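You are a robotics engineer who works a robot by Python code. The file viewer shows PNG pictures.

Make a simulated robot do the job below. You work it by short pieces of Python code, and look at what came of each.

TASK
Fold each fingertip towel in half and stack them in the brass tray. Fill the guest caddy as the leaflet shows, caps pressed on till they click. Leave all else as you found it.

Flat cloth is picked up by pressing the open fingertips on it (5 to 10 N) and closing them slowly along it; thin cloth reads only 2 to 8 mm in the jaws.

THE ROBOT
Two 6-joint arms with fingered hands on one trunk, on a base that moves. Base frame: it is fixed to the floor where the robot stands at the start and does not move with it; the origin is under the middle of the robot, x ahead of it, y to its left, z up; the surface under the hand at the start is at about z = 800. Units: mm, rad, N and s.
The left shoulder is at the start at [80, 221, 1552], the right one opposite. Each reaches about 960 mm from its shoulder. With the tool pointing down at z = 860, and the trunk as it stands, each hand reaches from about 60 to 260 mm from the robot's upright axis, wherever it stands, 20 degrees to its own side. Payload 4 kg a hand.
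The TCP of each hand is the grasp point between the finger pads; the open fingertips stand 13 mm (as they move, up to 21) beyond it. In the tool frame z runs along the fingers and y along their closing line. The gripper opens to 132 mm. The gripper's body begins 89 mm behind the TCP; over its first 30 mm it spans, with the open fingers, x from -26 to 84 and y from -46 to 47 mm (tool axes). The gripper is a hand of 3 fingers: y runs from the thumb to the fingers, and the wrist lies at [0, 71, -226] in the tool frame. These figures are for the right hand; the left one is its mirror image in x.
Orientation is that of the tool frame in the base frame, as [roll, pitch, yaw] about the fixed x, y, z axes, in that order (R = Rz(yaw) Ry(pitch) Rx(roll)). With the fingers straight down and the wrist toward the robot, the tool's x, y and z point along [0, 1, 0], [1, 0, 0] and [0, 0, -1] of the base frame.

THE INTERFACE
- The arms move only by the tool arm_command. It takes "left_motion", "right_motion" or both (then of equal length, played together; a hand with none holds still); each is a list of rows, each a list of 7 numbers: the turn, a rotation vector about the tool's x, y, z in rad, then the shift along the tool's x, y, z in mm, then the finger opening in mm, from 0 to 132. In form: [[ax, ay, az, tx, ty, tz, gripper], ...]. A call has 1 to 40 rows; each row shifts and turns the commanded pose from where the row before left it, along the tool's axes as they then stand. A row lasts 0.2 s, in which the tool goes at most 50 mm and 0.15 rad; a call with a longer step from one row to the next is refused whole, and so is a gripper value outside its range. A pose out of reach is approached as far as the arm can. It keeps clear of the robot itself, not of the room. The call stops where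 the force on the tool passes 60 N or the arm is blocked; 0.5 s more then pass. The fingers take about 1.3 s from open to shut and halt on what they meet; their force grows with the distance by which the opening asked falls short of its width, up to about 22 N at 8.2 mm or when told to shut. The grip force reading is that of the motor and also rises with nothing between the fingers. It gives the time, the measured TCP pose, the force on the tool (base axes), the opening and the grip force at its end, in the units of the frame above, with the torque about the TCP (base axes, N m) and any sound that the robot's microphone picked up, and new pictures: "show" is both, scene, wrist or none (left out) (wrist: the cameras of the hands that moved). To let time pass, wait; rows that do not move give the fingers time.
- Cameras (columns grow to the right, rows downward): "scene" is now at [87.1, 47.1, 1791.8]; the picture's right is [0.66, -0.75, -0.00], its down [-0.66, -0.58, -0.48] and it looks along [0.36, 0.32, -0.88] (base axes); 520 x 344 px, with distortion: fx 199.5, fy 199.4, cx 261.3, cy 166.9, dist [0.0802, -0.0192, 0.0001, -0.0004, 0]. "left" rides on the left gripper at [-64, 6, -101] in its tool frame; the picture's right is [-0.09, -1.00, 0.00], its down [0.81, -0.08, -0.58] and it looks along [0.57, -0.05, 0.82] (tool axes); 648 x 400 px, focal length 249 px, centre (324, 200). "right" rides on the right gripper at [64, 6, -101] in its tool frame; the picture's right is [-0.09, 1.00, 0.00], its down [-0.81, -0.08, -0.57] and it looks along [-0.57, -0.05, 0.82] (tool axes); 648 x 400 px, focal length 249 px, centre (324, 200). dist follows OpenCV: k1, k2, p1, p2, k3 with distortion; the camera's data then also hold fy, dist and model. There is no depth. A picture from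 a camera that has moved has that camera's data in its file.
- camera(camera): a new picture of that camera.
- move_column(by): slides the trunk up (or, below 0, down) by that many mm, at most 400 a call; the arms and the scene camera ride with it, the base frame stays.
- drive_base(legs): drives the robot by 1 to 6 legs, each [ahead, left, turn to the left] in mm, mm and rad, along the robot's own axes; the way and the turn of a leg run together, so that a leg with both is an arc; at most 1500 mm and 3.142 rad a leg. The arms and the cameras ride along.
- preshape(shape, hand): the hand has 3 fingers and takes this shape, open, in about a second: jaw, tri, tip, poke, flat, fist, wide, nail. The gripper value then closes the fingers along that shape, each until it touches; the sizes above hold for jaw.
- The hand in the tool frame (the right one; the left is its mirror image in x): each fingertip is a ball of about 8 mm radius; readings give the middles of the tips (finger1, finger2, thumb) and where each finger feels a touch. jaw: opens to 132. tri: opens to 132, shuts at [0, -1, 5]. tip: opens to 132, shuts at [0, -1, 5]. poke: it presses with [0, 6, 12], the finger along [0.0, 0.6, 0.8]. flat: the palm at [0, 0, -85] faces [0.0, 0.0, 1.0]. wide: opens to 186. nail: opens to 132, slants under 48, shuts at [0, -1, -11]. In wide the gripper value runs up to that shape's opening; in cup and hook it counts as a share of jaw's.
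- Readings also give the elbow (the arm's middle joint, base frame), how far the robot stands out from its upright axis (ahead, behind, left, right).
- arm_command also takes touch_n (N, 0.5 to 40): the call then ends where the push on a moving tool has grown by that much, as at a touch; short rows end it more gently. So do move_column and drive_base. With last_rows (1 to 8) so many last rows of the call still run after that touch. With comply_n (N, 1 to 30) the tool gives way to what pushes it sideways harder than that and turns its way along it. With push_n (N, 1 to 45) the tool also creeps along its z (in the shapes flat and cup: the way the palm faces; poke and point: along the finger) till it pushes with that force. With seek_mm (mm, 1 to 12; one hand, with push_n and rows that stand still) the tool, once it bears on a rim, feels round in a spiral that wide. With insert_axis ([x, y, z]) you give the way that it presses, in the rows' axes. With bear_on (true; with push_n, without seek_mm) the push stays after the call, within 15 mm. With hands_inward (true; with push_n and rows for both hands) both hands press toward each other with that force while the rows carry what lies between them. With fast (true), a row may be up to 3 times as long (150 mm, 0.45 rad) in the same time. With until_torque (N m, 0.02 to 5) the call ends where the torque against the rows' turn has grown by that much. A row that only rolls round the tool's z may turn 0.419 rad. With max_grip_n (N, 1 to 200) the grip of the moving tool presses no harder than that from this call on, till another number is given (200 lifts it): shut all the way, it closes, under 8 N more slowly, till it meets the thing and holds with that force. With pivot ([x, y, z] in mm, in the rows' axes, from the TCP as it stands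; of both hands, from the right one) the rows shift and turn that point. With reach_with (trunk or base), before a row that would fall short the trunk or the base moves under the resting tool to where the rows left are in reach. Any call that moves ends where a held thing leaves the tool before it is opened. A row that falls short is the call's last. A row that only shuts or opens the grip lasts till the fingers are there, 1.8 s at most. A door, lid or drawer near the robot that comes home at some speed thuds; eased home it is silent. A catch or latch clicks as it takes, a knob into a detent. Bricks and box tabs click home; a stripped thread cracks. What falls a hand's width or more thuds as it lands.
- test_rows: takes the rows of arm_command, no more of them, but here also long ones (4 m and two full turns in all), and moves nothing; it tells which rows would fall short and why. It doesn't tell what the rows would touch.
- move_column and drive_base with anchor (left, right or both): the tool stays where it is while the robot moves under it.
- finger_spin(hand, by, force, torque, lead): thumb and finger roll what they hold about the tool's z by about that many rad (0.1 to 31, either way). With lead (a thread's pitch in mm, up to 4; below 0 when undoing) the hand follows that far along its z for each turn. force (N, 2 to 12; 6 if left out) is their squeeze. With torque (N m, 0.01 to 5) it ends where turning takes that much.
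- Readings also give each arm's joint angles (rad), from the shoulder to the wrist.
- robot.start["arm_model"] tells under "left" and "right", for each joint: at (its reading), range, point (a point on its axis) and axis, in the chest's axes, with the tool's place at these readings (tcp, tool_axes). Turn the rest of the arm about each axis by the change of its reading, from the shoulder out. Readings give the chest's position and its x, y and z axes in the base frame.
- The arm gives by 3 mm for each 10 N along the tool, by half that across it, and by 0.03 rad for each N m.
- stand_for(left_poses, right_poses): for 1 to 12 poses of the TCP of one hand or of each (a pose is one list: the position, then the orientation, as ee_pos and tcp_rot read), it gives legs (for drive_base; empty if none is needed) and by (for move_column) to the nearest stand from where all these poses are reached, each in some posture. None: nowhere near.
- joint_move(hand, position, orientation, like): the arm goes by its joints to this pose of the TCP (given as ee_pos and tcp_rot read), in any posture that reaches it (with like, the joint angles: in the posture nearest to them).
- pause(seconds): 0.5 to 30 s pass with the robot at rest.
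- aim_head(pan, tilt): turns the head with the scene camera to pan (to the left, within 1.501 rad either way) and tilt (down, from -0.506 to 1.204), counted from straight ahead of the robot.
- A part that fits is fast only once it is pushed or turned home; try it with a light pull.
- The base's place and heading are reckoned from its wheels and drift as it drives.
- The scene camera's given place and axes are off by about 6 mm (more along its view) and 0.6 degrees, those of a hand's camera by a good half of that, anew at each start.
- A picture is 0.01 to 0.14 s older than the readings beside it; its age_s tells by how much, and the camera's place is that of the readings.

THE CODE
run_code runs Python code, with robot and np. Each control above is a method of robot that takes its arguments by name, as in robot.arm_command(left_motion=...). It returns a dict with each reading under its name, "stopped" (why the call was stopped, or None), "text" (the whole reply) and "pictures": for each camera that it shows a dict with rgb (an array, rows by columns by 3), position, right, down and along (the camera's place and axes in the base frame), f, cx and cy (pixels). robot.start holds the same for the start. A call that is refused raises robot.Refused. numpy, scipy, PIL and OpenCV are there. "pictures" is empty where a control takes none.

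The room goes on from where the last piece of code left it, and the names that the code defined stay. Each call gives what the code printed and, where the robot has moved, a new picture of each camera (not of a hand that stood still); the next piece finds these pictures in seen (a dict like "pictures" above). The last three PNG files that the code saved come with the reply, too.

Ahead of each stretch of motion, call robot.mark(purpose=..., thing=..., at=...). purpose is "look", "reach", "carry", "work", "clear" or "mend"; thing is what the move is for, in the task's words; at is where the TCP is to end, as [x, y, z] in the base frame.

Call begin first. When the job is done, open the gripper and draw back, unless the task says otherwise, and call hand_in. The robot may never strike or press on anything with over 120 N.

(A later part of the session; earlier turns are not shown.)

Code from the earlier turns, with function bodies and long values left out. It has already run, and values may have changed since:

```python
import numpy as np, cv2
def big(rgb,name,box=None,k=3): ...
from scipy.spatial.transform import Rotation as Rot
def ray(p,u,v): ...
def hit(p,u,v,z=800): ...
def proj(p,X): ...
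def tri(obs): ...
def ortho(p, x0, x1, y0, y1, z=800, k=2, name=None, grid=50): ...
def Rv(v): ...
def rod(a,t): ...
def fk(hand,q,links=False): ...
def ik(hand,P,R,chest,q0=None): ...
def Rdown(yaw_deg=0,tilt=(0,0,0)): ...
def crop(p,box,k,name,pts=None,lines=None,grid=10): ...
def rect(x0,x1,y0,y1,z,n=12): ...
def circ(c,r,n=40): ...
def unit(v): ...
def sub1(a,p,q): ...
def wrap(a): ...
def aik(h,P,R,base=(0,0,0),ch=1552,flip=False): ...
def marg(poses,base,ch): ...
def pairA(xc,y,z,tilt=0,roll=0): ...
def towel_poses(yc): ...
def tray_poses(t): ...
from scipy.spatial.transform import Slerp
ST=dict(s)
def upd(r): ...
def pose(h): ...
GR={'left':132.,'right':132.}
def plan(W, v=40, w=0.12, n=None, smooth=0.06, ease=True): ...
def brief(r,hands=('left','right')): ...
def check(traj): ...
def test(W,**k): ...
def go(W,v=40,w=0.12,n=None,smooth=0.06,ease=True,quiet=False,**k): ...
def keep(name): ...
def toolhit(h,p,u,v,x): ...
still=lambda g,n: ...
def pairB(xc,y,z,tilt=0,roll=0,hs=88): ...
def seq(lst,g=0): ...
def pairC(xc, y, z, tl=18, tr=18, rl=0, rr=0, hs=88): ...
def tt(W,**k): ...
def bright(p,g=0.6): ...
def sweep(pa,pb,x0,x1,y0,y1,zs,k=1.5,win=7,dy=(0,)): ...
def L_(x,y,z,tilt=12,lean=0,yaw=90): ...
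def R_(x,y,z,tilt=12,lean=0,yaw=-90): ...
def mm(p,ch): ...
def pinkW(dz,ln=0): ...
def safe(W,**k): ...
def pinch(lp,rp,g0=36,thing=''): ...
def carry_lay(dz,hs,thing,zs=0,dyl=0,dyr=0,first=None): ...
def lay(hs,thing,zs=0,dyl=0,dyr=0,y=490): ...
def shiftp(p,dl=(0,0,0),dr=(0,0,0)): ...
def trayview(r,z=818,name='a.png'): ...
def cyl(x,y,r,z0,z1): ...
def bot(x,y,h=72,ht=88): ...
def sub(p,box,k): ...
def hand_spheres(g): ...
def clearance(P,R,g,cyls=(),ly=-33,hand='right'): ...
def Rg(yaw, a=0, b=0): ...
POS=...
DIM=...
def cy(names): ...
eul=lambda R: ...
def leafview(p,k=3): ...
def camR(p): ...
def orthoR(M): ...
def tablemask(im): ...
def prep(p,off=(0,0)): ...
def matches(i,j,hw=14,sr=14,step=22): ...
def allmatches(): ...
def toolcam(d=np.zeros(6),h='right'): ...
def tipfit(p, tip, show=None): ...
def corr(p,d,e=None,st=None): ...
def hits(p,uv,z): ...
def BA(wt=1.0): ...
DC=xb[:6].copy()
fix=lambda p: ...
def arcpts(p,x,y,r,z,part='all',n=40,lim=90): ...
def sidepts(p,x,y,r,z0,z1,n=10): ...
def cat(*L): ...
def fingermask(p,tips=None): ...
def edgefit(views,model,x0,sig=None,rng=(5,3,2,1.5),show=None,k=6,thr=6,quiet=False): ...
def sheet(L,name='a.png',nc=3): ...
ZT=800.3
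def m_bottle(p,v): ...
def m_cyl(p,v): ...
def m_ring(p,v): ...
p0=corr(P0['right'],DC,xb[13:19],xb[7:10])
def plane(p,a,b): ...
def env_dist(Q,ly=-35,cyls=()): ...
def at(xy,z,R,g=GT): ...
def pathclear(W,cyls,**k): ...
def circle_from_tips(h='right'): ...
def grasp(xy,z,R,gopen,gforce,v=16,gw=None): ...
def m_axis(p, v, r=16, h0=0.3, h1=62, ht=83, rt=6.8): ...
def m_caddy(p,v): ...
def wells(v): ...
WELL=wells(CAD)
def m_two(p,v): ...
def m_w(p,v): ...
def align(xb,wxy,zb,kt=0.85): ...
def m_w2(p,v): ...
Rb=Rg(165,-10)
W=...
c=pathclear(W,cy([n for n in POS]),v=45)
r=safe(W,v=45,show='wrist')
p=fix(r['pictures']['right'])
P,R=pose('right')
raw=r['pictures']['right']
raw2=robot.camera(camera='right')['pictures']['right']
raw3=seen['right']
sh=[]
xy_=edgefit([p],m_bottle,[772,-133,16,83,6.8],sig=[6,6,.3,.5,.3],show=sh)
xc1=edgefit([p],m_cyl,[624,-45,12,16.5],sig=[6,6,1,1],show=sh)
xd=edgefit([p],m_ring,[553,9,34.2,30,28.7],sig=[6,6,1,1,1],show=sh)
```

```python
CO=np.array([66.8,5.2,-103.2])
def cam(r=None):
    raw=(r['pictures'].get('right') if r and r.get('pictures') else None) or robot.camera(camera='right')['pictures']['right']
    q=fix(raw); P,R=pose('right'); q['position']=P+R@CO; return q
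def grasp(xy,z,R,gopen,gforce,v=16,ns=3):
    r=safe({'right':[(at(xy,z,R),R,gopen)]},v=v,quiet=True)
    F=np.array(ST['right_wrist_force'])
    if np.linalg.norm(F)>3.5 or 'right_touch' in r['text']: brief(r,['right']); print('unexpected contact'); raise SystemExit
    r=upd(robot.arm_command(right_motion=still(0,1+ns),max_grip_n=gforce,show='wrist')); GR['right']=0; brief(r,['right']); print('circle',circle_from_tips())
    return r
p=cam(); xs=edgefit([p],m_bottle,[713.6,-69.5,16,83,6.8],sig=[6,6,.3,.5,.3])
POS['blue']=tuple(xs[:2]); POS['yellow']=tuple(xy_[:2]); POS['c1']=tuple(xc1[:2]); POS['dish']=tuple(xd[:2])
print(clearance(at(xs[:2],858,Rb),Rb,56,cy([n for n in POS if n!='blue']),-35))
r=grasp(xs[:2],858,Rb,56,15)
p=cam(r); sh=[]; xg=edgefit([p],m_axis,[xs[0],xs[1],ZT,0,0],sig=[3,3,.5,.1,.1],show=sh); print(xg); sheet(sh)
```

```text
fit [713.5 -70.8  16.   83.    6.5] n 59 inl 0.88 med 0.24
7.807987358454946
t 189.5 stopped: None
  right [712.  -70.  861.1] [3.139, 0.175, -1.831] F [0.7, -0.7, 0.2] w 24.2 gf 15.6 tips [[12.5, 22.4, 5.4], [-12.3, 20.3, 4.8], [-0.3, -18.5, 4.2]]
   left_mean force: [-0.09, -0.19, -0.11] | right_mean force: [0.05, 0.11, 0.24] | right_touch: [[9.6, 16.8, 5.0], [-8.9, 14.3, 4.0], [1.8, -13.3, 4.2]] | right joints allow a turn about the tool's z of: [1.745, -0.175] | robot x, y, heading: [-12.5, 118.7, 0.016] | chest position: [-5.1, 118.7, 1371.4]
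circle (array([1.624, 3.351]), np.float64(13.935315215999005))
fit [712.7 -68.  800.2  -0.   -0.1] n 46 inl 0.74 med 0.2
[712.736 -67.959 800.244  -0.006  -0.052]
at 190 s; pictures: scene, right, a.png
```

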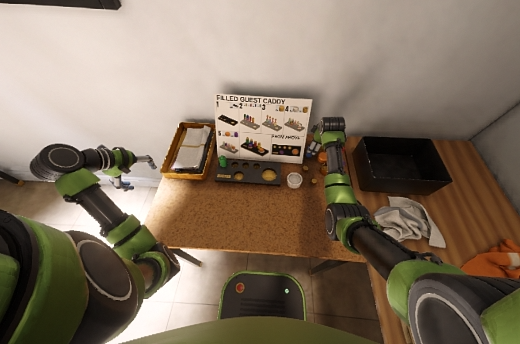

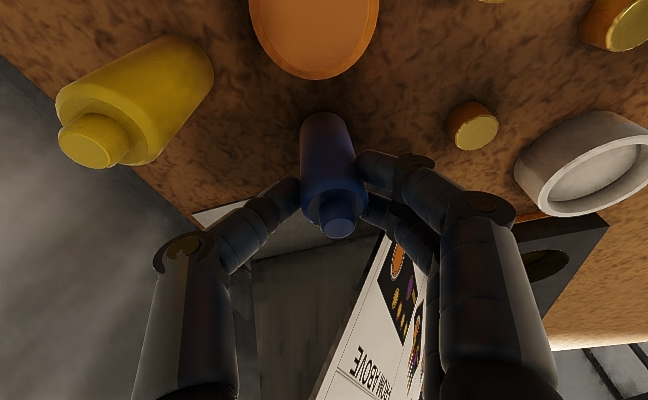

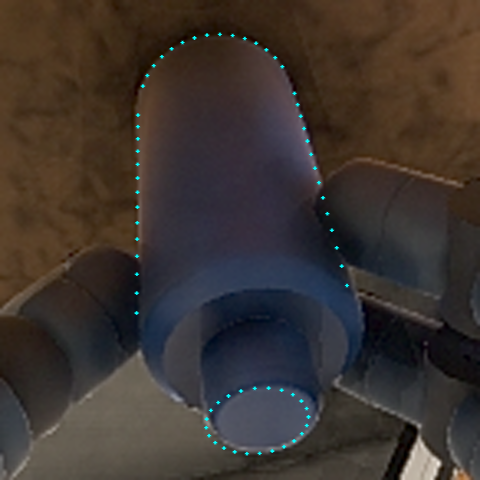

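```python
sh=[]; xg=edgefit([p],m_axis,[712.7,-68.5,ZT,0,-0.075],sig=[3,3,.5,.1,.1],rng=(3,2,1.5),show=sh,thr=3); print(xg)
def carry_target(xb,wxy,zb,yaw_turn,kt=1.0):
    P,R=pose('right'); dR=Rv([0,0,np.radians(yaw_turn)])@Rv([xb[3]*kt,xb[4]*kt,0]).T
    return np.array([wxy[0],wxy[1],zb])+dR@(P-xb[:3]), dR@R
WELL2={k:(v[0]+3.0,v[1]+0.4) for k,v in WELL.items()}
P,R=pose('right'); P1,R1=carry_target(xg,WELL2['blue'],842,11)
Rm=Slerp([0,1],Rot.from_matrix([R,R1]))([0.3,0.8]).as_matrix()
W={'right':[(P+[-4,-3,45],R,0),(np.array([645,-55,938]),Rm[0],0),(np.array([610,170,938]),Rm[1],0),(P1+[0,-12,20],R1,0),(P1,R1,0)]}
rows,traj=plan(W,v=42)
names=[n for n in POS if n!='blue']
def heldclear(traj,Bt,names):
    return [round(float((env_dist(P_+Bt[:,:3]@R_.T,-35,cy(names))-Bt[:,3]).min())) for P_,R_,g in traj['right']]
def heldpts(xb,h=68,r=16):
    P,R=pose('right'); ax=Rv([xb[3],xb[4],0])[:,2]
    return np.array([[*(R.T@(xb[:3]+ax*s-P)),r] for s in np.linspace(min(8,h/2),h,4)])
print([round(clearance(P_,R_,26,cy(names),-35)) for P_,R_,g in traj['right']]); print(heldclear(traj,heldpts(xg),names)); print(tt(W,v=42)); sheet(sh)
```

```text
fit [713.  -68.2 801.   -0.   -0.1] n 66 inl 0.89 med 0.23
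[712.972 -68.237 801.012  -0.001  -0.072]
[10, 18, 30, 44, 53, 58, 63, 69, 74, 75, 71, 54, 28, 20]
[18, 18, 14, 30, 40, 46, 52, 57, 63, 64, 61, 49, 26, 20]
['every row is in reach']
at 190 s; pictures: scene, a.png
```

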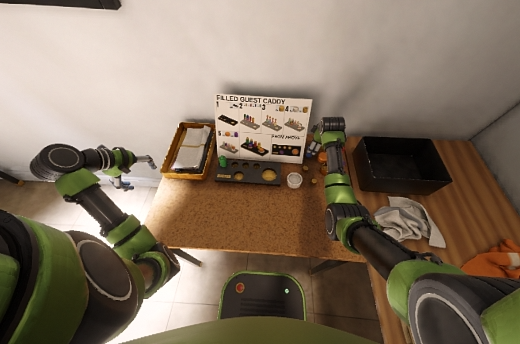

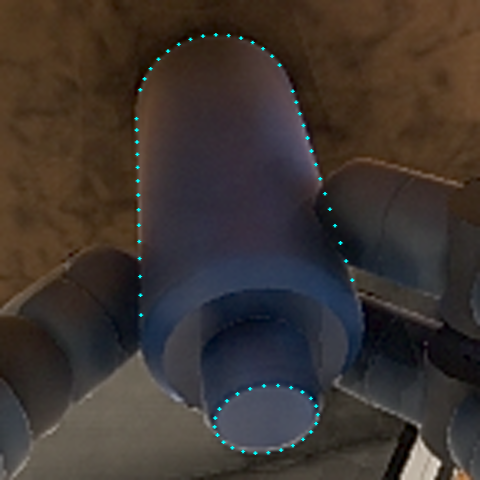

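```python
def to_tool(xb):
    P,R=pose('right'); return R.T@(xb[:3]-P), R.T@Rv([xb[3],xb[4],0])[:,2]
def from_tool(bt):
    P,R=pose('right'); a=R@bt[1]; return np.array([*(P+R@bt[0]),-a[1],a[0]])
bt=to_tool(xg)
robot.mark(purpose='carry',thing='blue bottle',at=[611.,292.,870.])
r=safe(W,v=42,show='wrist')
p=cam(r); sh=[]; print(from_tool(bt))
xb=edgefit([p],m_axis,from_tool(bt),sig=[3,3,1.5,.1,.1],show=sh,thr=3); print(xb)
def m_wn(p,v):
    P1,T1=arcpts(p,v[0],v[1],17.1,v[2],'near',30,75)
    P2,T2=arcpts(p,v[0]-0.08,v[1]-51.9,17.1,v[2],'all',40)
    return np.vstack([P1,P2]),np.vstack([T1,T2])
xw=edgefit([p],m_wn,[*WELL2['blue'],828.3],sig=[5,5,1],show=sh); print(xw)
sheet(sh)
```

```text
t 193.5 stopped: None
  right [615.9 292.3 905.1] [3.067, 0.158, -1.654] F [0.1, 0.0, -0.7] w 24.2 gf 14.9 tips [[12.5, 22.4, 5.4], [-12.3, 20.3, 4.8], [0.8, -19.2, 2.9]]
   right_touch: [[9.6, 16.2, 4.8], [-8.5, 14.7, 4.0], [0.3, -12.9, 3.3]] | right joints allow a turn about the tool's z of: [1.222, -0.524] | robot x, y, heading: [-12.5, 118.7, 0.016] | chest position: [-4.7, 119.9, 1369.9]
[612.193 293.526 845.105   0.001   0.001]
fit [612.7 293.5 845.4   0.   -0. ] n 65 inl 0.86 med 0.27
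[612.738 293.474 845.397   0.007  -0.007]
fit [609.5 293.6 828.7] n 50 inl 0.78 med 0.29
[609.466 293.563 828.718]
at 193 s; pictures: scene, right, a.png
```

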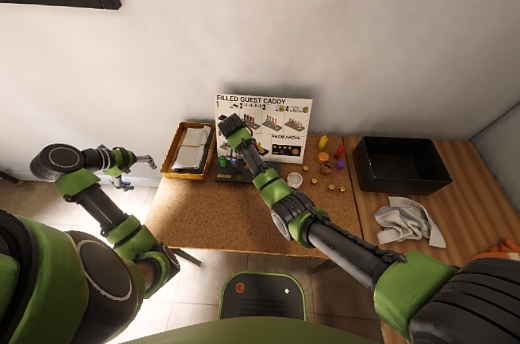

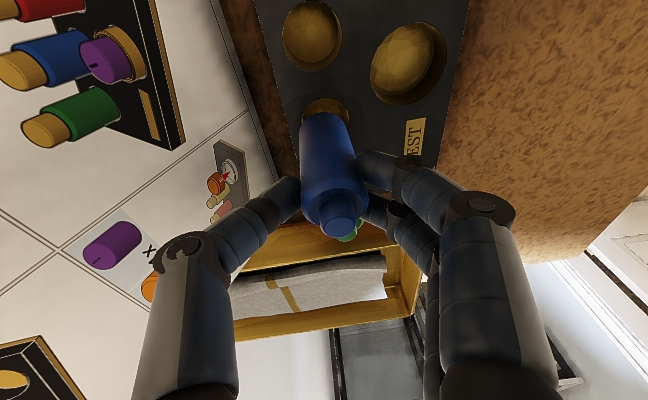

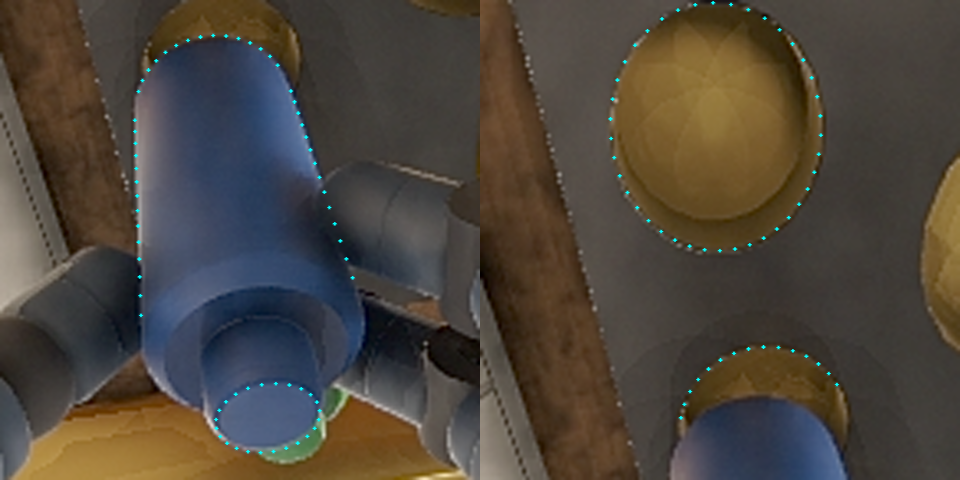

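```python
def insert(xb,wxy,ztop,zend,kt=0.7,tn=4,n1=2,step=5.0):
    P1,R1=align(xb,wxy,ztop,kt); P,R=pose('right')
    P2=P1+[0,0,zend-ztop]; n2=int(np.ceil((ztop-zend)/step))
    Ps=[P+(P1-P)*(i+1)/n1 for i in range(n1)]+[P1+(P2-P1)*(i+1)/n2 for i in range(n2)]
    Rs=list(Slerp([0,1],Rot.from_matrix([R,R1]))([(i+1)/n1 for i in range(n1)]).as_matrix())+[R1]*n2
    rows=[]; Pc,Rc=P,R
    for Pn,Rn in zip(Ps,Rs):
        rows.append([float(a) for a in [*Rot.from_matrix(Rc.T@Rn).as_rotvec(),*(Rc.T@(Pn-Pc)),GR['right']]]); Pc,Rc=Pn,Rn
    r=upd(robot.arm_command(right_motion=rows,touch_n=tn,show='wrist')); brief(r,['right'])
    print('foot now at z',xb[2]+pose('right')[0][2]-P[2]); return r
r=insert(xb,xw[:2],836,804)
```

```text
t 195.9 stopped: stopped in row 9 (right hand): the force on the tool changed by as much as was asked; the commanded pose now lies on the row's line, as far along as the tool got
  right [613.9 291.5 868.2] [3.063, 0.154, -1.656] F [-0.8, 0.2, 0.7] w 24.7 gf 15.1 tips [[12.2, 21.0, 5.2], [-12.3, 20.3, 4.8], [-0.7, -18.8, 3.8]]
   right_touch: [[9.1, 15.9, 5.2], [-9.8, 14.5, 3.9], [0.7, -13.2, 4.0]] | right joints allow a turn about the tool's z of: [1.047, -0.524] | robot x, y, heading: [-12.5, 118.7, 0.016] | chest position: [-4.5, 120.0, 1369.9] | stopped in row 9 (right hand): the force on the tool changed by as much as was asked; the commanded pose now lies on the row's line, as far along as the tool got
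foot now at z 808.4969106021589
at 196 s; pictures: scene, right
```

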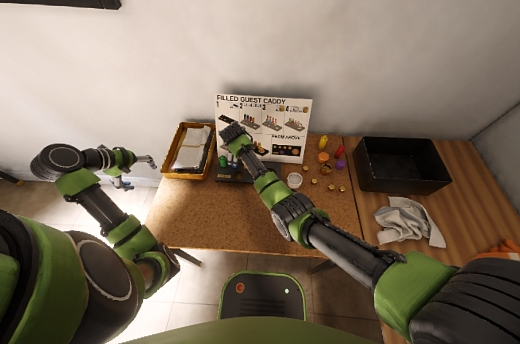

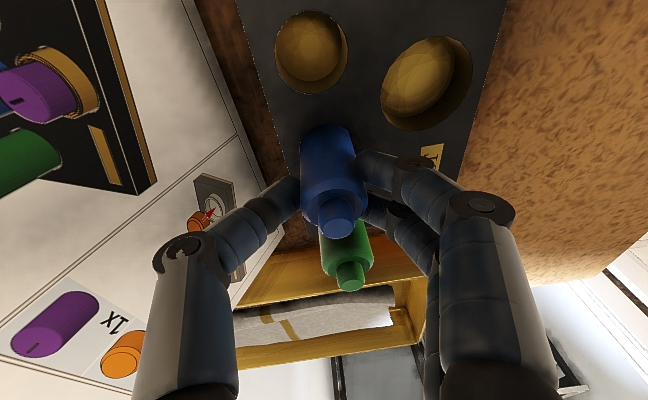

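```python
def release(thing,g,lift=50):
    P,R=pose('right'); robot.mark(purpose='clear',thing=thing,at=[float(a) for a in P+[0,0,lift]])
    r=upd(robot.arm_command(right_motion=[[0,0,0,0,0,0,float(g)]])); GR['right']=g
    print('released; F',ST['right_wrist_force'],'w',ST['right_width'],[l for l in r['text'].split('\n') if 'touch' in l or 'sound' in l.lower()])
    return r
POS['blue']=(610.,292.5); DIM['blue']=(16,892); POS['red']=(709,-211)
P,R=pose('right'); Rb=Rg(147,-10)
GR['right']=46
W={'right':[(P+[0,-3,54],R,48),(np.array([620,120,950]),Rg(168,-10),54),(np.array([670,-130,945]),Rg(153,-10),60),(at(POS['red'],912,Rb),Rb,60)]}
c=pathclear(W,cy([n for n in POS]),v=45); print(c, tt(W,v=45)); GR['right']=0
print(clearance(at(POS['red'],858,Rb),Rb,56,cy([n for n in POS if n!='red']),-35))
assert min(c[2:])>15
release('blue bottle',46)
robot.mark(purpose='reach',thing='red bottle',at=[709.,-211.,862.])
r=safe(W,v=45,show='wrist')
p=cam(r); sh=[]
xs=edgefit([p],m_bottle,[*POS['red'],16,83,6.8],sig=[6,6,.3,.5,.3],show=sh); sheet(sh)
```

```text
[5, 12, 31, 59, 61, 62, 56, 48, 40, 41, 72, 60, 34, 27, 26] ['every row is in reach']
15.465785915350597
released; F [-0.1, 0.3, 0.0] w 45.7 []
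t 201.2 stopped: None
  right [ 709.7 -213.1  918.7] [-3.14, 0.173, -2.141] F [-0.1, 0.0, -0.3] w 59.7 gf 0.0 tips [[12.4, 36.9, 4.6], [-11.4, 37.2, 4.4], [0.6, -38.2, 4.7]]
   right joints allow a turn about the tool's z of: [2.094, -0.175] | robot x, y, heading: [-12.5, 118.7, 0.016] | chest position: [-5.3, 119.2, 1369.9]
fit [ 711.9 -207.3   16.    82.9    6.5] n 59 inl 0.93 med 0.23
at 201 s; pictures: scene, right, a.png
```

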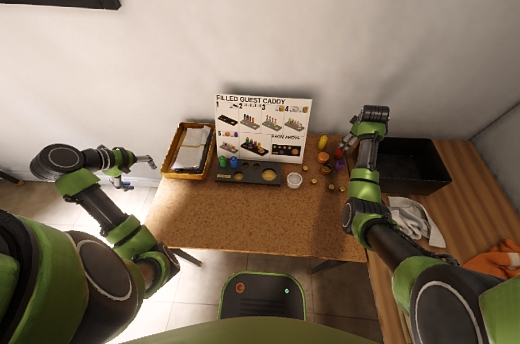

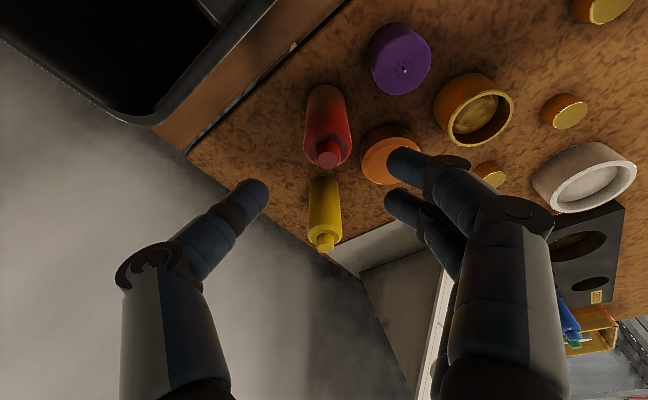

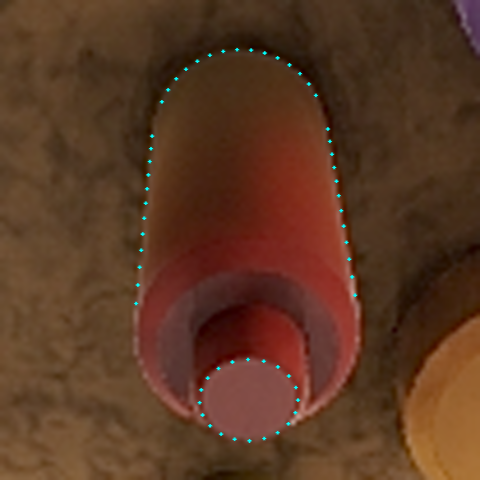

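```python
pR=p; ps=seen['scene']
print(p['position'])
crop(bright(ps),(300,90,470,230),6,'b.png')
for z in (850,880,900,920,950):
    print(z,'hand: corner',hit(p,140,122,z).round(),'edge',hit(p,272,0,z).round(),' scene: far-left',hit(ps,364,137,z).round(),'near-left',hit(ps,371,178,z).round())
sh=[]
xcan=edgefit([p],m_cyl,[649,-208,17,36],sig=[6,6,1,2],show=sh)
xcup=edgefit([p],m_ring,[622,-137,22.3,35.5,19.7],sig=[6,6,1,1,1],show=sh)
xc2=edgefit([p],m_cyl,[555,-78,12,18],sig=[6,6,1,1],show=sh); sheet(sh)
```

```text
[ 660.075 -280.549 1008.852]
850 hand: corner [ 807. -291.  850.] edge [ 689. -283.  850.]  scene: far-left [ 791. -339.  850.] near-left [ 558. -321.  850.]
880 hand: corner [ 779. -289.  880.] edge [ 684. -282.  880.]  scene: far-left [ 764. -321.  880.] near-left [ 540. -303.  880.]
900 hand: corner [ 761. -288.  900.] edge [ 680. -282.  900.]  scene: far-left [ 746. -309.  900.] near-left [ 528. -292.  900.]
920 hand: corner [ 742. -287.  920.] edge [ 676. -282.  920.]  scene: far-left [ 728. -297.  920.] near-left [ 516. -280.  920.]
950 hand: corner [ 715. -285.  950.] edge [ 671. -281.  950.]  scene: far-left [ 701. -279.  950.] near-left [ 498. -263.  950.]
fit [ 650.1 -209.5   17.8   37.2] n 52 inl 0.9 med 0.23
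fit [ 620.8 -142.4   19.2   40.1   19.2] n 94 inl 0.97 med 0.22
fit [556.5 -84.   11.8  18.2] n 54 inl 0.93 med 0.24
at 201 s; pictures: b.png, a.png
```

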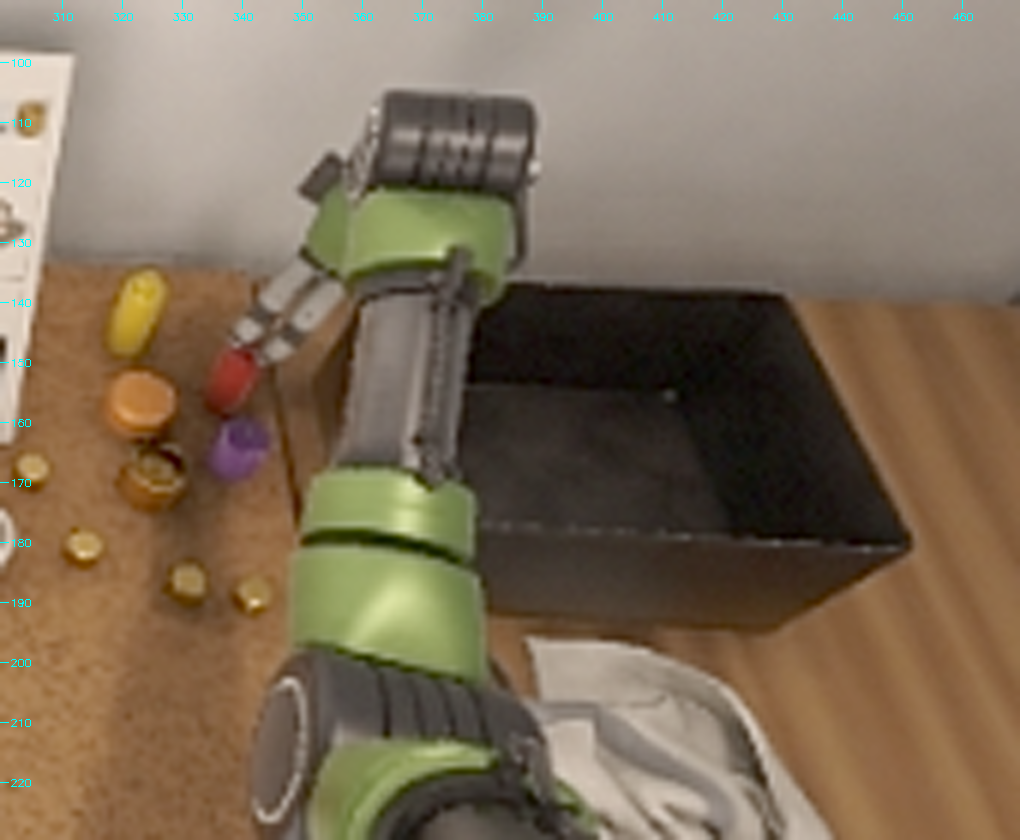

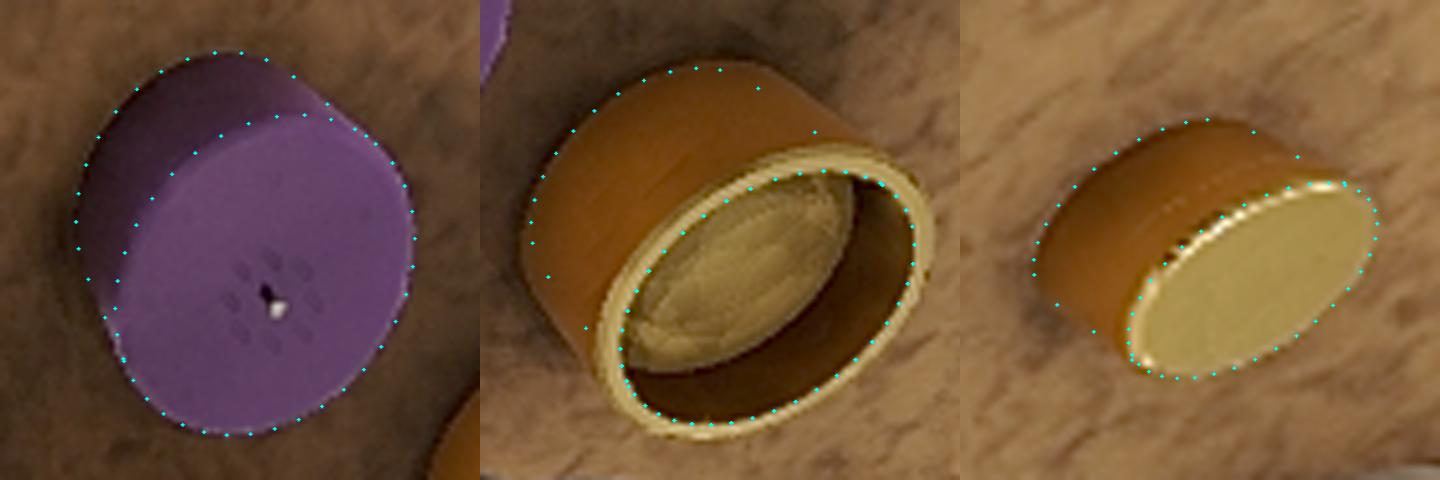

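```python
BIN=dict(x0=505,x1=730,y=-284,z=937)
L=[np.array([[BIN['x1'],-520,BIN['z']],[BIN['x1'],-400,BIN['z']],[BIN['x1'],BIN['y'],BIN['z']],[650,BIN['y'],BIN['z']],[580,BIN['y'],BIN['z']],[BIN['x0'],BIN['y'],BIN['z']],[BIN['x0'],-400,BIN['z']],[BIN['x0'],-520,BIN['z']]],float)]
print(p0['position'])
a=crop(bright(p0),(0,0,648,400),2,'a.png',lines=L,grid=50)
b=crop(bright(pR),(0,0,400,250),3,'b.png',lines=[L[0][2:4]],grid=20)
c=crop(bright(ps),(300,90,470,230),6,'c.png',lines=L)
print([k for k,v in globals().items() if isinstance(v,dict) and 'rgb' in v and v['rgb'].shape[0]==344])
```

```text
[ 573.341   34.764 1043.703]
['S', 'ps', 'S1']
at 201 s; pictures: a.png, b.png, c.png
```

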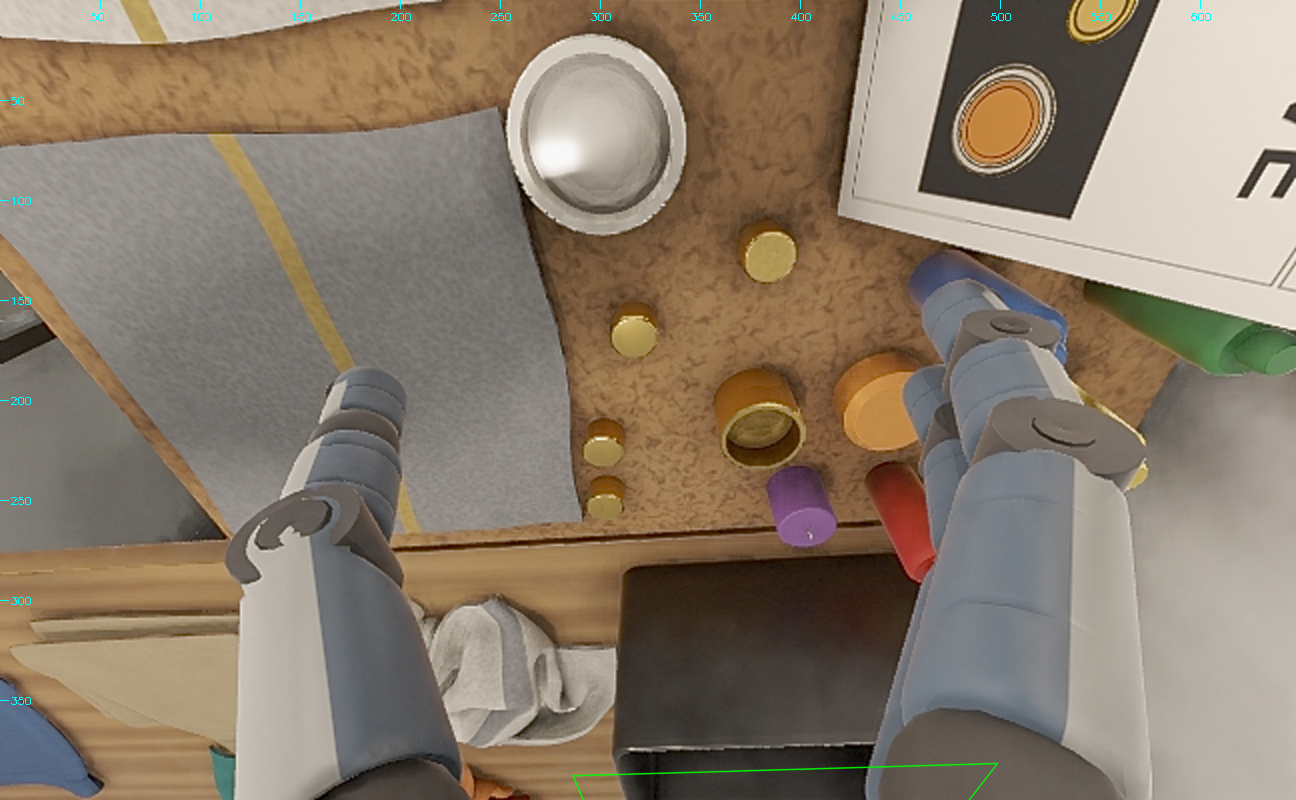

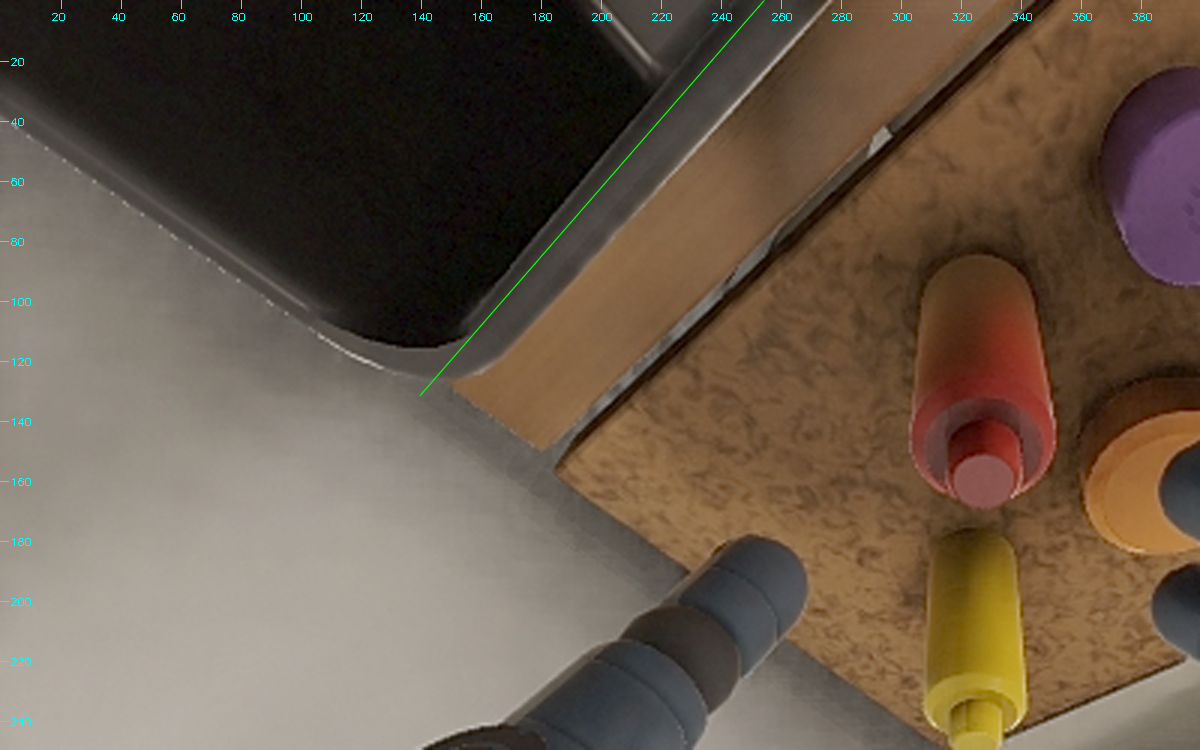

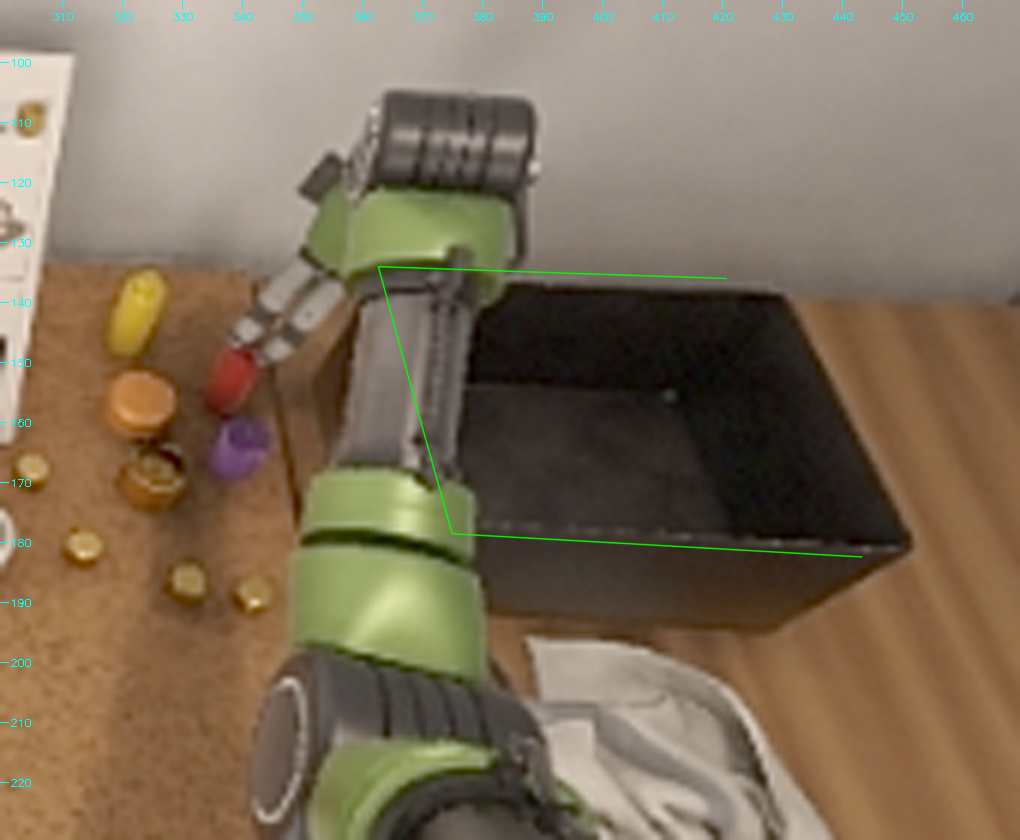

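```python
for z in (915,920,925): print(hit(p0,370,373,z).round(),hit(p0,308,376,z).round())
_env0=env_dist if '_env0' not in globals() else _env0
def env_dist(Q,ly=-35,cyls=()):
    out=_env0(Q,ly,cyls)
    D=np.stack([np.maximum(515-Q[:,0],Q[:,0]-750),Q[:,1]+279,Q[:,2]-925],1)
    return np.minimum(out,np.linalg.norm(np.maximum(D,0),axis=1)+np.minimum(D.max(1),0))
POS['red']=tuple(xs[:2]); POS['candle']=tuple(xcan[:2]); POS['c2']=(556,-82); POS['cup']=(622.5,-139); POS['soap']=(694,-136)
for yaw,a in [(147,-10),(147,-4),(147,0),(140,-4),(135,-4),(135,0)]:
    Rb=Rg(yaw,a); Pt=at(xs[:2],858,Rb)
    print(yaw,a,round(clearance(Pt,Rb,56,[],-35)),round(clearance(Pt,Rb,56,cy([n for n in POS if n!='red']),-35)),tt({'right':[(Pt,Rb,56)]},v=16))
```

```text
[ 600. -313.  915.] [ 524. -316.  915.]
[ 599. -300.  920.] [ 526. -303.  920.]
[ 598. -286.  925.] [ 528. -289.  925.]
147 -10 6 6 ['every row is in reach']
147 -4 17 16 ['every row is in reach']
147 0 23 17 ['every row is in reach']
140 -4 19 18 ['every row is in reach']
135 -4 20 19 ['every row is in reach']
135 0 22 20 ['every row is in reach']
at 201 s; pictures: scene
```

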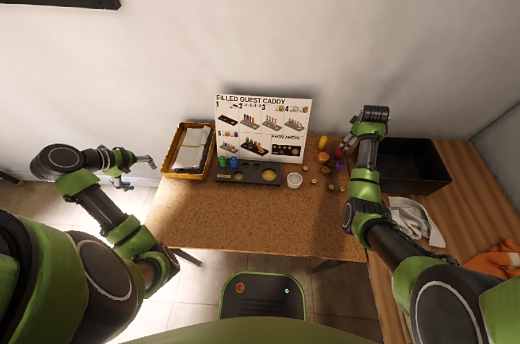

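```python
Rb=Rg(147,0); Rpl=Rg(172,0)
print(tt({'right':[(at(xs[:2],858,Rb),Rb,56),(np.array([620,0,940]),Rg(160,0),56),(at(WELL2['red'],900,Rpl),Rpl,56),(at(WELL2['red'],866,Rpl),Rpl,56)]},v=45))
GT=np.array([0,2.2,4.3])
def at(xy,z,R,g=None): return np.array([xy[0],xy[1],z],float)-R@(GT if g is None else g)
W={'right':[(at(xs[:2],892,Rb),Rb,58),(at(xs[:2],858,Rb),Rb,56)]}
c=pathclear(W,cy([n for n in POS]),v=14,w=0.07); print(c)
def grasp2(W,gforce,v=14,w=0.07,ns=3):
    r=safe(W,v=v,w=w,quiet=True)
    F=np.array(ST['right_wrist_force'])
    if np.linalg.norm(F)>3.5 or 'right_touch' in r['text']: brief(r,['right']); print('unexpected contact'); raise SystemExit
    r=upd(robot.arm_command(right_motion=still(0,1+ns),max_grip_n=gforce,show='wrist')); GR['right']=0; brief(r,['right']); print('circle',circle_from_tips())
    return r
assert min(c)>7
r=grasp2(W,15)
p=cam(r); sh=[]; xg=edgefit([p],m_axis,[xs[0],xs[1],ZT,0,0],sig=[3,3,.5,.1,.1],rng=(7,4,2,1.5),thr=3,show=sh); print(xg); sheet(sh)
```

```text
['every row is in reach']
[28, 23, 16, 13, 12, 12, 12]
t 205.2 stopped: None
  right [ 714.7 -208.1  859.2] [3.138, 0.002, -2.15] F [-0.3, 0.3, -0.5] w 26.2 gf 14.9 tips [[11.9, 21.7, 5.8], [-11.6, 20.3, 5.1], [0.0, -19.7, 3.0]]
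   left_mean force: [-0.03, 0.03, 0.01] | right_mean force: [-0.05, -0.01, 0.34] | right_touch: [[8.9, 16.2, 4.7], [-9.3, 15.4, 4.6], [-0.2, -13.3, 2.9]] | right joints allow a turn about the tool's z of: [1.222, -0.175] | robot x, y, heading: [-12.5, 118.7, 0.016] | chest position: [-5.2, 119.3, 1369.9]
circle (array([1.261, 2.348]), np.float64(14.08379014307243))
fit [ 714.4 -207.   800.    -0.    -0. ] n 65 inl 0.83 med 0.27
[ 714.424 -207.03   799.998   -0.016   -0.025]
at 205 s; pictures: scene, right, a.png
```

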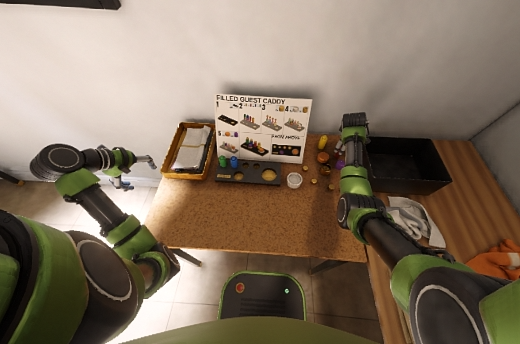

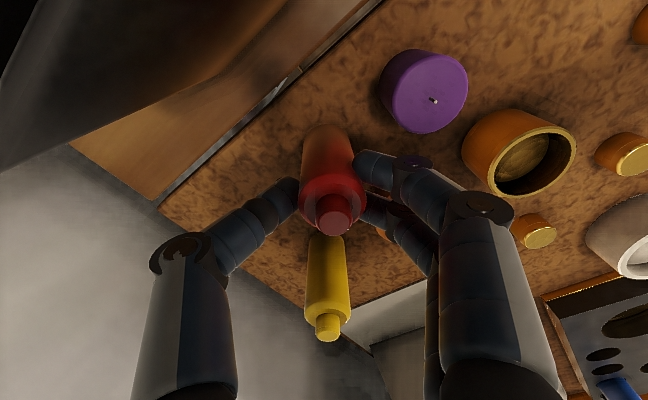

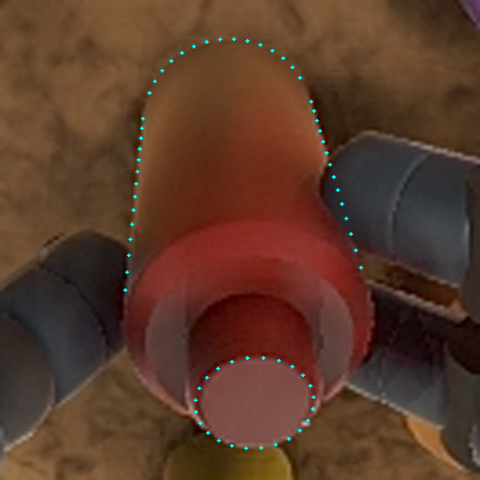

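```python
WELL2={k:(v[0]+1.5,v[1]+1.2) for k,v in WELL.items()}
P,R=pose('right'); P1,R1=carry_target(xg,WELL2['red'],843,27)
Rm=Slerp([0,1],Rot.from_matrix([R,R1]))([0.1,0.4,0.85]).as_matrix()
W={'right':[(P+[0,0,48],R,0),(np.array([690,-175,932]),Rm[0],0),(np.array([635,-50,935]),Rm[1],0),(np.array([610,140,932]),Rm[2],0),(P1+[0,-12,18],R1,0),(P1,R1,0)]}
rows,traj=plan(W,v=42); names=[n for n in POS if n!='red']
c1_=[round(clearance(P_,R_,26,cy(names),-35)) for P_,R_,g in traj['right']]; c2_=heldclear(traj,heldpts(xg),names); print(c1_,c2_)
assert min(c1_+c2_)>12
bt=to_tool(xg)
robot.mark(purpose='carry',thing='red bottle',at=[610.,241.,868.])
r=safe(W,v=42,show='wrist')
p=cam(r); sh=[]; print(from_tool(bt))
xb=edgefit([p],m_axis,from_tool(bt),sig=[3,3,1.5,.1,.1],show=sh,thr=3); print(xb)
xw=edgefit([p],m_wn,[*WELL2['red'],828.3],sig=[5,5,1],show=sh); print(xw)
sheet(sh)
```

```text
[29, 43, 68, 69, 80, 64, 57, 61, 65, 69, 73, 72, 54, 27, 19] [31, 30, 35, 43, 41, 46, 43, 48, 53, 57, 61, 61, 52, 27, 19]
t 208.6 stopped: None
  right [611.6 239.9 900.9] [3.109, -0.006, -1.68] F [0.2, 0.5, -1.3] w 26.1 gf 14.6 tips [[11.9, 21.7, 5.8], [-11.6, 20.3, 5.1], [0.0, -19.7, 3.0]]
   right_touch: [[8.6, 16.1, 5.3], [-9.4, 15.0, 4.8], [0.5, -13.6, 3.2]] | right joints allow a turn about the tool's z of: [1.396, -0.524] | robot x, y, heading: [-12.5, 118.7, 0.016] | chest position: [-6.4, 120.0, 1370.7]
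[609.112 240.445 841.743  -0.008   0.001]
fit [608.8 240.5 841.7  -0.   -0. ] n 64 inl 0.83 med 0.26
[608.797 240.522 841.704  -0.003  -0.002]
fit [610.  242.7 826.7] n 54 inl 0.78 med 0.27
[610.022 242.729 826.716]
at 209 s; pictures: scene, right, a.png
```

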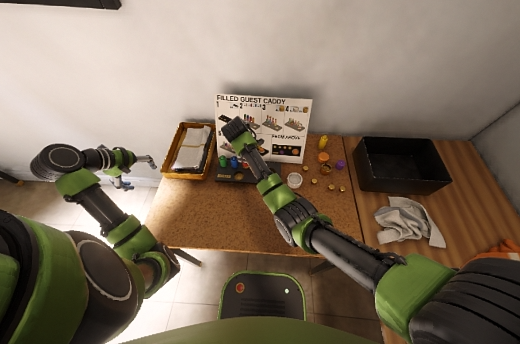

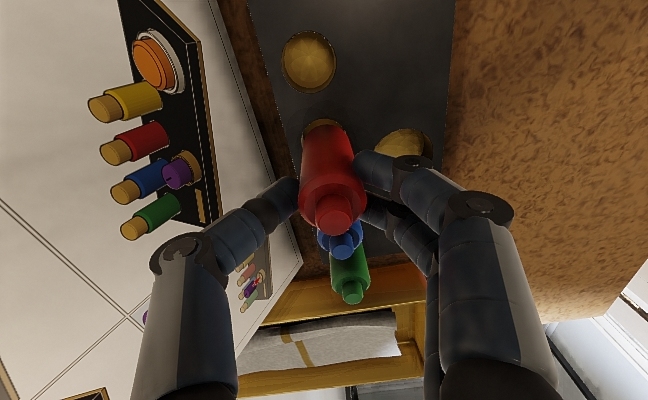

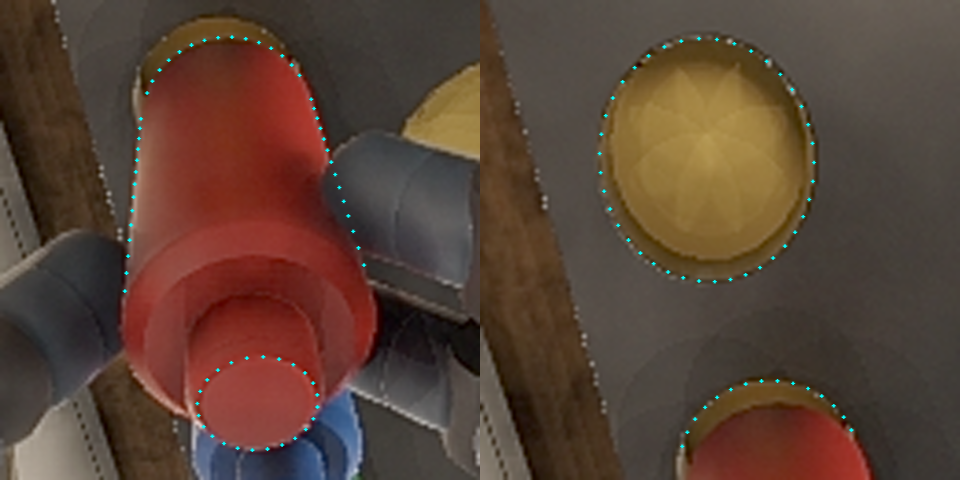

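```python
xw_=edgefit([p],m_wn,[*xw[:2],827.8],sig=[5,5,.1])
r=insert(xb,(xw[:2]+xw_[:2])/2,835,803)
```

```text
fit [610.  242.5 827.8] n 55 inl 0.73 med 0.3
t 211.1 stopped: stopped in row 9 (right hand): the force on the tool changed by as much as was asked; the commanded pose now lies on the row's line, as far along as the tool got
  right [613.9 243.4 866.9] [3.109, -0.004, -1.68] F [-0.6, -0.8, 1.5] w 25.9 gf 14.5 tips [[11.9, 19.6, 4.5], [-11.2, 18.9, 4.2], [0.0, -19.7, 3.0]]
   right_touch: [[9.1, 14.8, 5.1], [-9.4, 13.7, 4.4], [-0.2, -13.7, 4.2]] | right joints allow a turn about the tool's z of: [1.047, -0.524] | robot x, y, heading: [-12.5, 118.7, 0.016] | chest position: [-6.4, 120.1, 1370.7] | stopped in row 9 (right hand): the force on the tool changed by as much as was asked; the commanded pose now lies on the row's line, as far along as the tool got
foot now at z 807.7039970642701
at 211 s; pictures: scene, right
```

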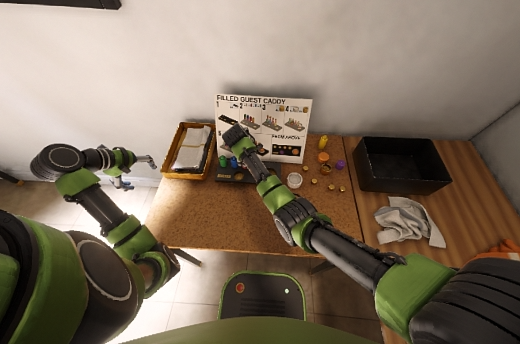

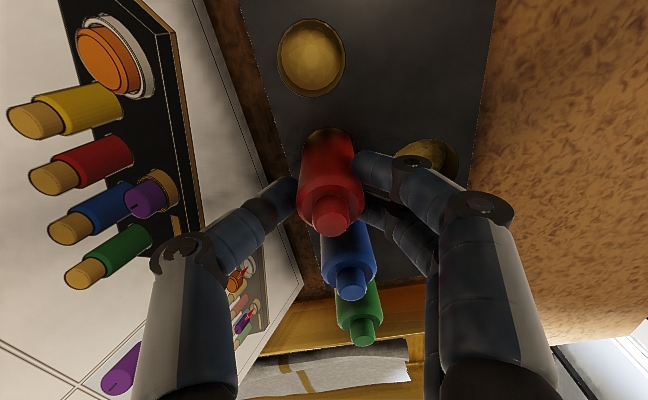

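```python
POS['red']=(610.,241.5); DIM['red']=(16,892); POS['yellow']=(773,-133)
P,R=pose('right'); Rb=Rg(155,-5)
GR['right']=46
W={'right':[(P+[0,0,55],R,48),(np.array([620,80,945]),Rg(168,-3),54),(np.array([680,-95,942]),Rg(160,-5),60),(at(POS['yellow'],912,Rb),Rb,60)]}
c=pathclear(W,cy([n for n in POS]),v=45); t_=tt(W,v=45); print(c, t_); GR['right']=0
print(clearance(at(POS['yellow'],858,Rb),Rb,56,cy([n for n in POS if n!='yellow']),-35), tt({'right':W['right']+[(at(POS['yellow'],858,Rb),Rb,56)]},v=45))
assert min(c[2:])>15 and t_==['every row is in reach']
release('red bottle',46)
robot.mark(purpose='reach',thing='yellow bottle',at=[773.,-133.,862.])
r=safe(W,v=45,show='wrist')
p=cam(r); sh=[]
xs=edgefit([p],m_bottle,[*POS['yellow'],16,83,6.8],sig=[6,6,.3,.5,.3],show=sh); sheet(sh)
```

```text
[5, 9, 24, 48, 60, 59, 50, 38, 27, 46, 47, 30, 25, 26] ['every row is in reach']
31.514741532114556 ['every row is in reach']
released; F [0.2, -0.3, 0.1] w 46.4 []
t 216.0 stopped: None
  right [ 776.2 -134.7  916.2] [3.136, 0.092, -2.008] F [0.3, 0.3, 0.3] w 59.8 gf 0.0 tips [[11.9, 36.9, 5.4], [-11.6, 37.3, 5.3], [0.3, -38.1, 4.1]]
   right joints allow a turn about the tool's z of: [0.873, -0.175] | robot x, y, heading: [-12.5, 118.7, 0.016] | chest position: [-5.4, 118.9, 1370.1]
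fit [ 770.3 -133.    16.    83.     7. ] n 58 inl 0.9 med 0.24
at 216 s; pictures: scene, right, a.png
```

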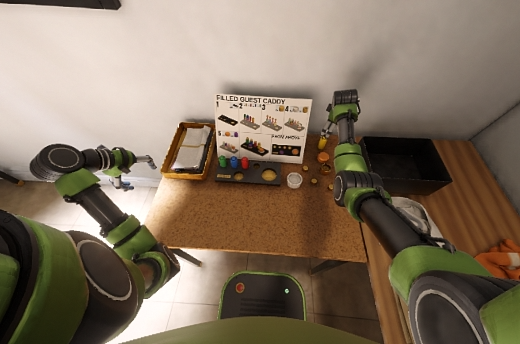

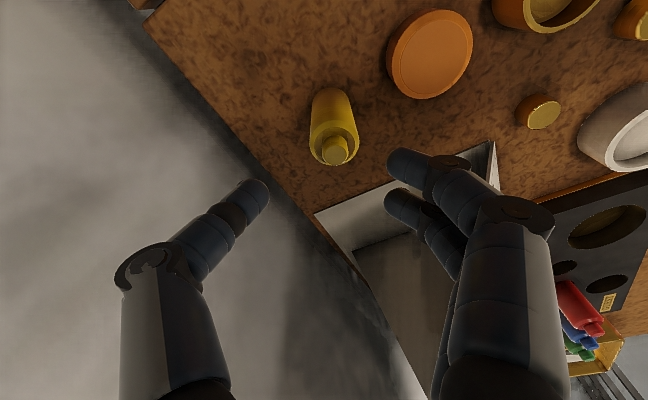

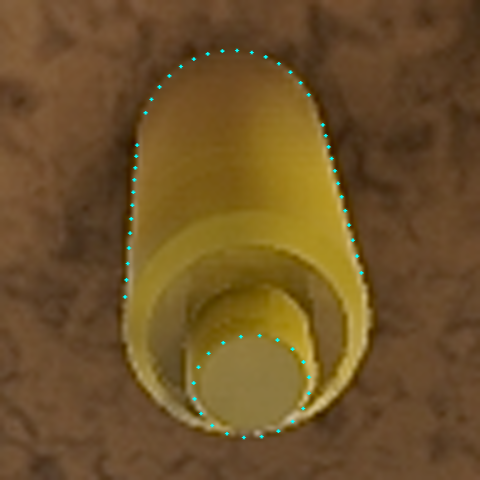

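```python
pY=p; POS['yellow']=tuple(xs[:2])
W={'right':[(at(xs[:2],892,Rb),Rb,58),(at(xs[:2],858,Rb),Rb,56)]}
c=pathclear(W,cy([n for n in POS]),v=14,w=0.07); print(c); assert min(c)>7
r=grasp2(W,15)
p=cam(r); sh=[]; xg=edgefit([p],m_axis,[xs[0],xs[1],ZT,0,0],sig=[3,3,.5,.1,.1],rng=(7,4,2,1.5),thr=3,show=sh); print(xg)
xso=edgefit([pY],m_cyl,[694,-136,25,22],sig=[6,6,2,2],show=sh); sheet(sh)
```

```text
[22, 16, 13, 12, 12, 12]
t 220.5 stopped: None
  right [ 772.7 -136.2  861.5] [-3.138, 0.088, -2.006] F [-1.0, -0.4, -0.5] w 25.7 gf 14.1 tips [[11.5, 20.9, 5.3], [-11.4, 22.8, 5.3], [-0.1, -19.4, 3.3]]
   left_mean force: [-0.02, -0.15, 0.1] | right_mean force: [0.03, -0.05, 0.16] | right_touch: [[9.0, 16.6, 5.8], [-8.6, 17.2, 5.0], [-1.3, -13.5, 4.3]] | right joints allow a turn about the tool's z of: [0.698, -0.175] | robot x, y, heading: [-12.5, 118.7, 0.016] | chest position: [-5.2, 118.9, 1370.1]
circle (array([-1.528,  2.831]), np.float64(14.276345714358019))
fit [ 772.  -133.   800.5   -0.    -0. ] n 63 inl 0.87 med 0.24
[ 772.009 -133.039  800.539   -0.019   -0.021]
fit [ 692.5 -133.7   26.6   21.2] n 53 inl 0.92 med 0.04
at 220 s; pictures: scene, right, a.png
```

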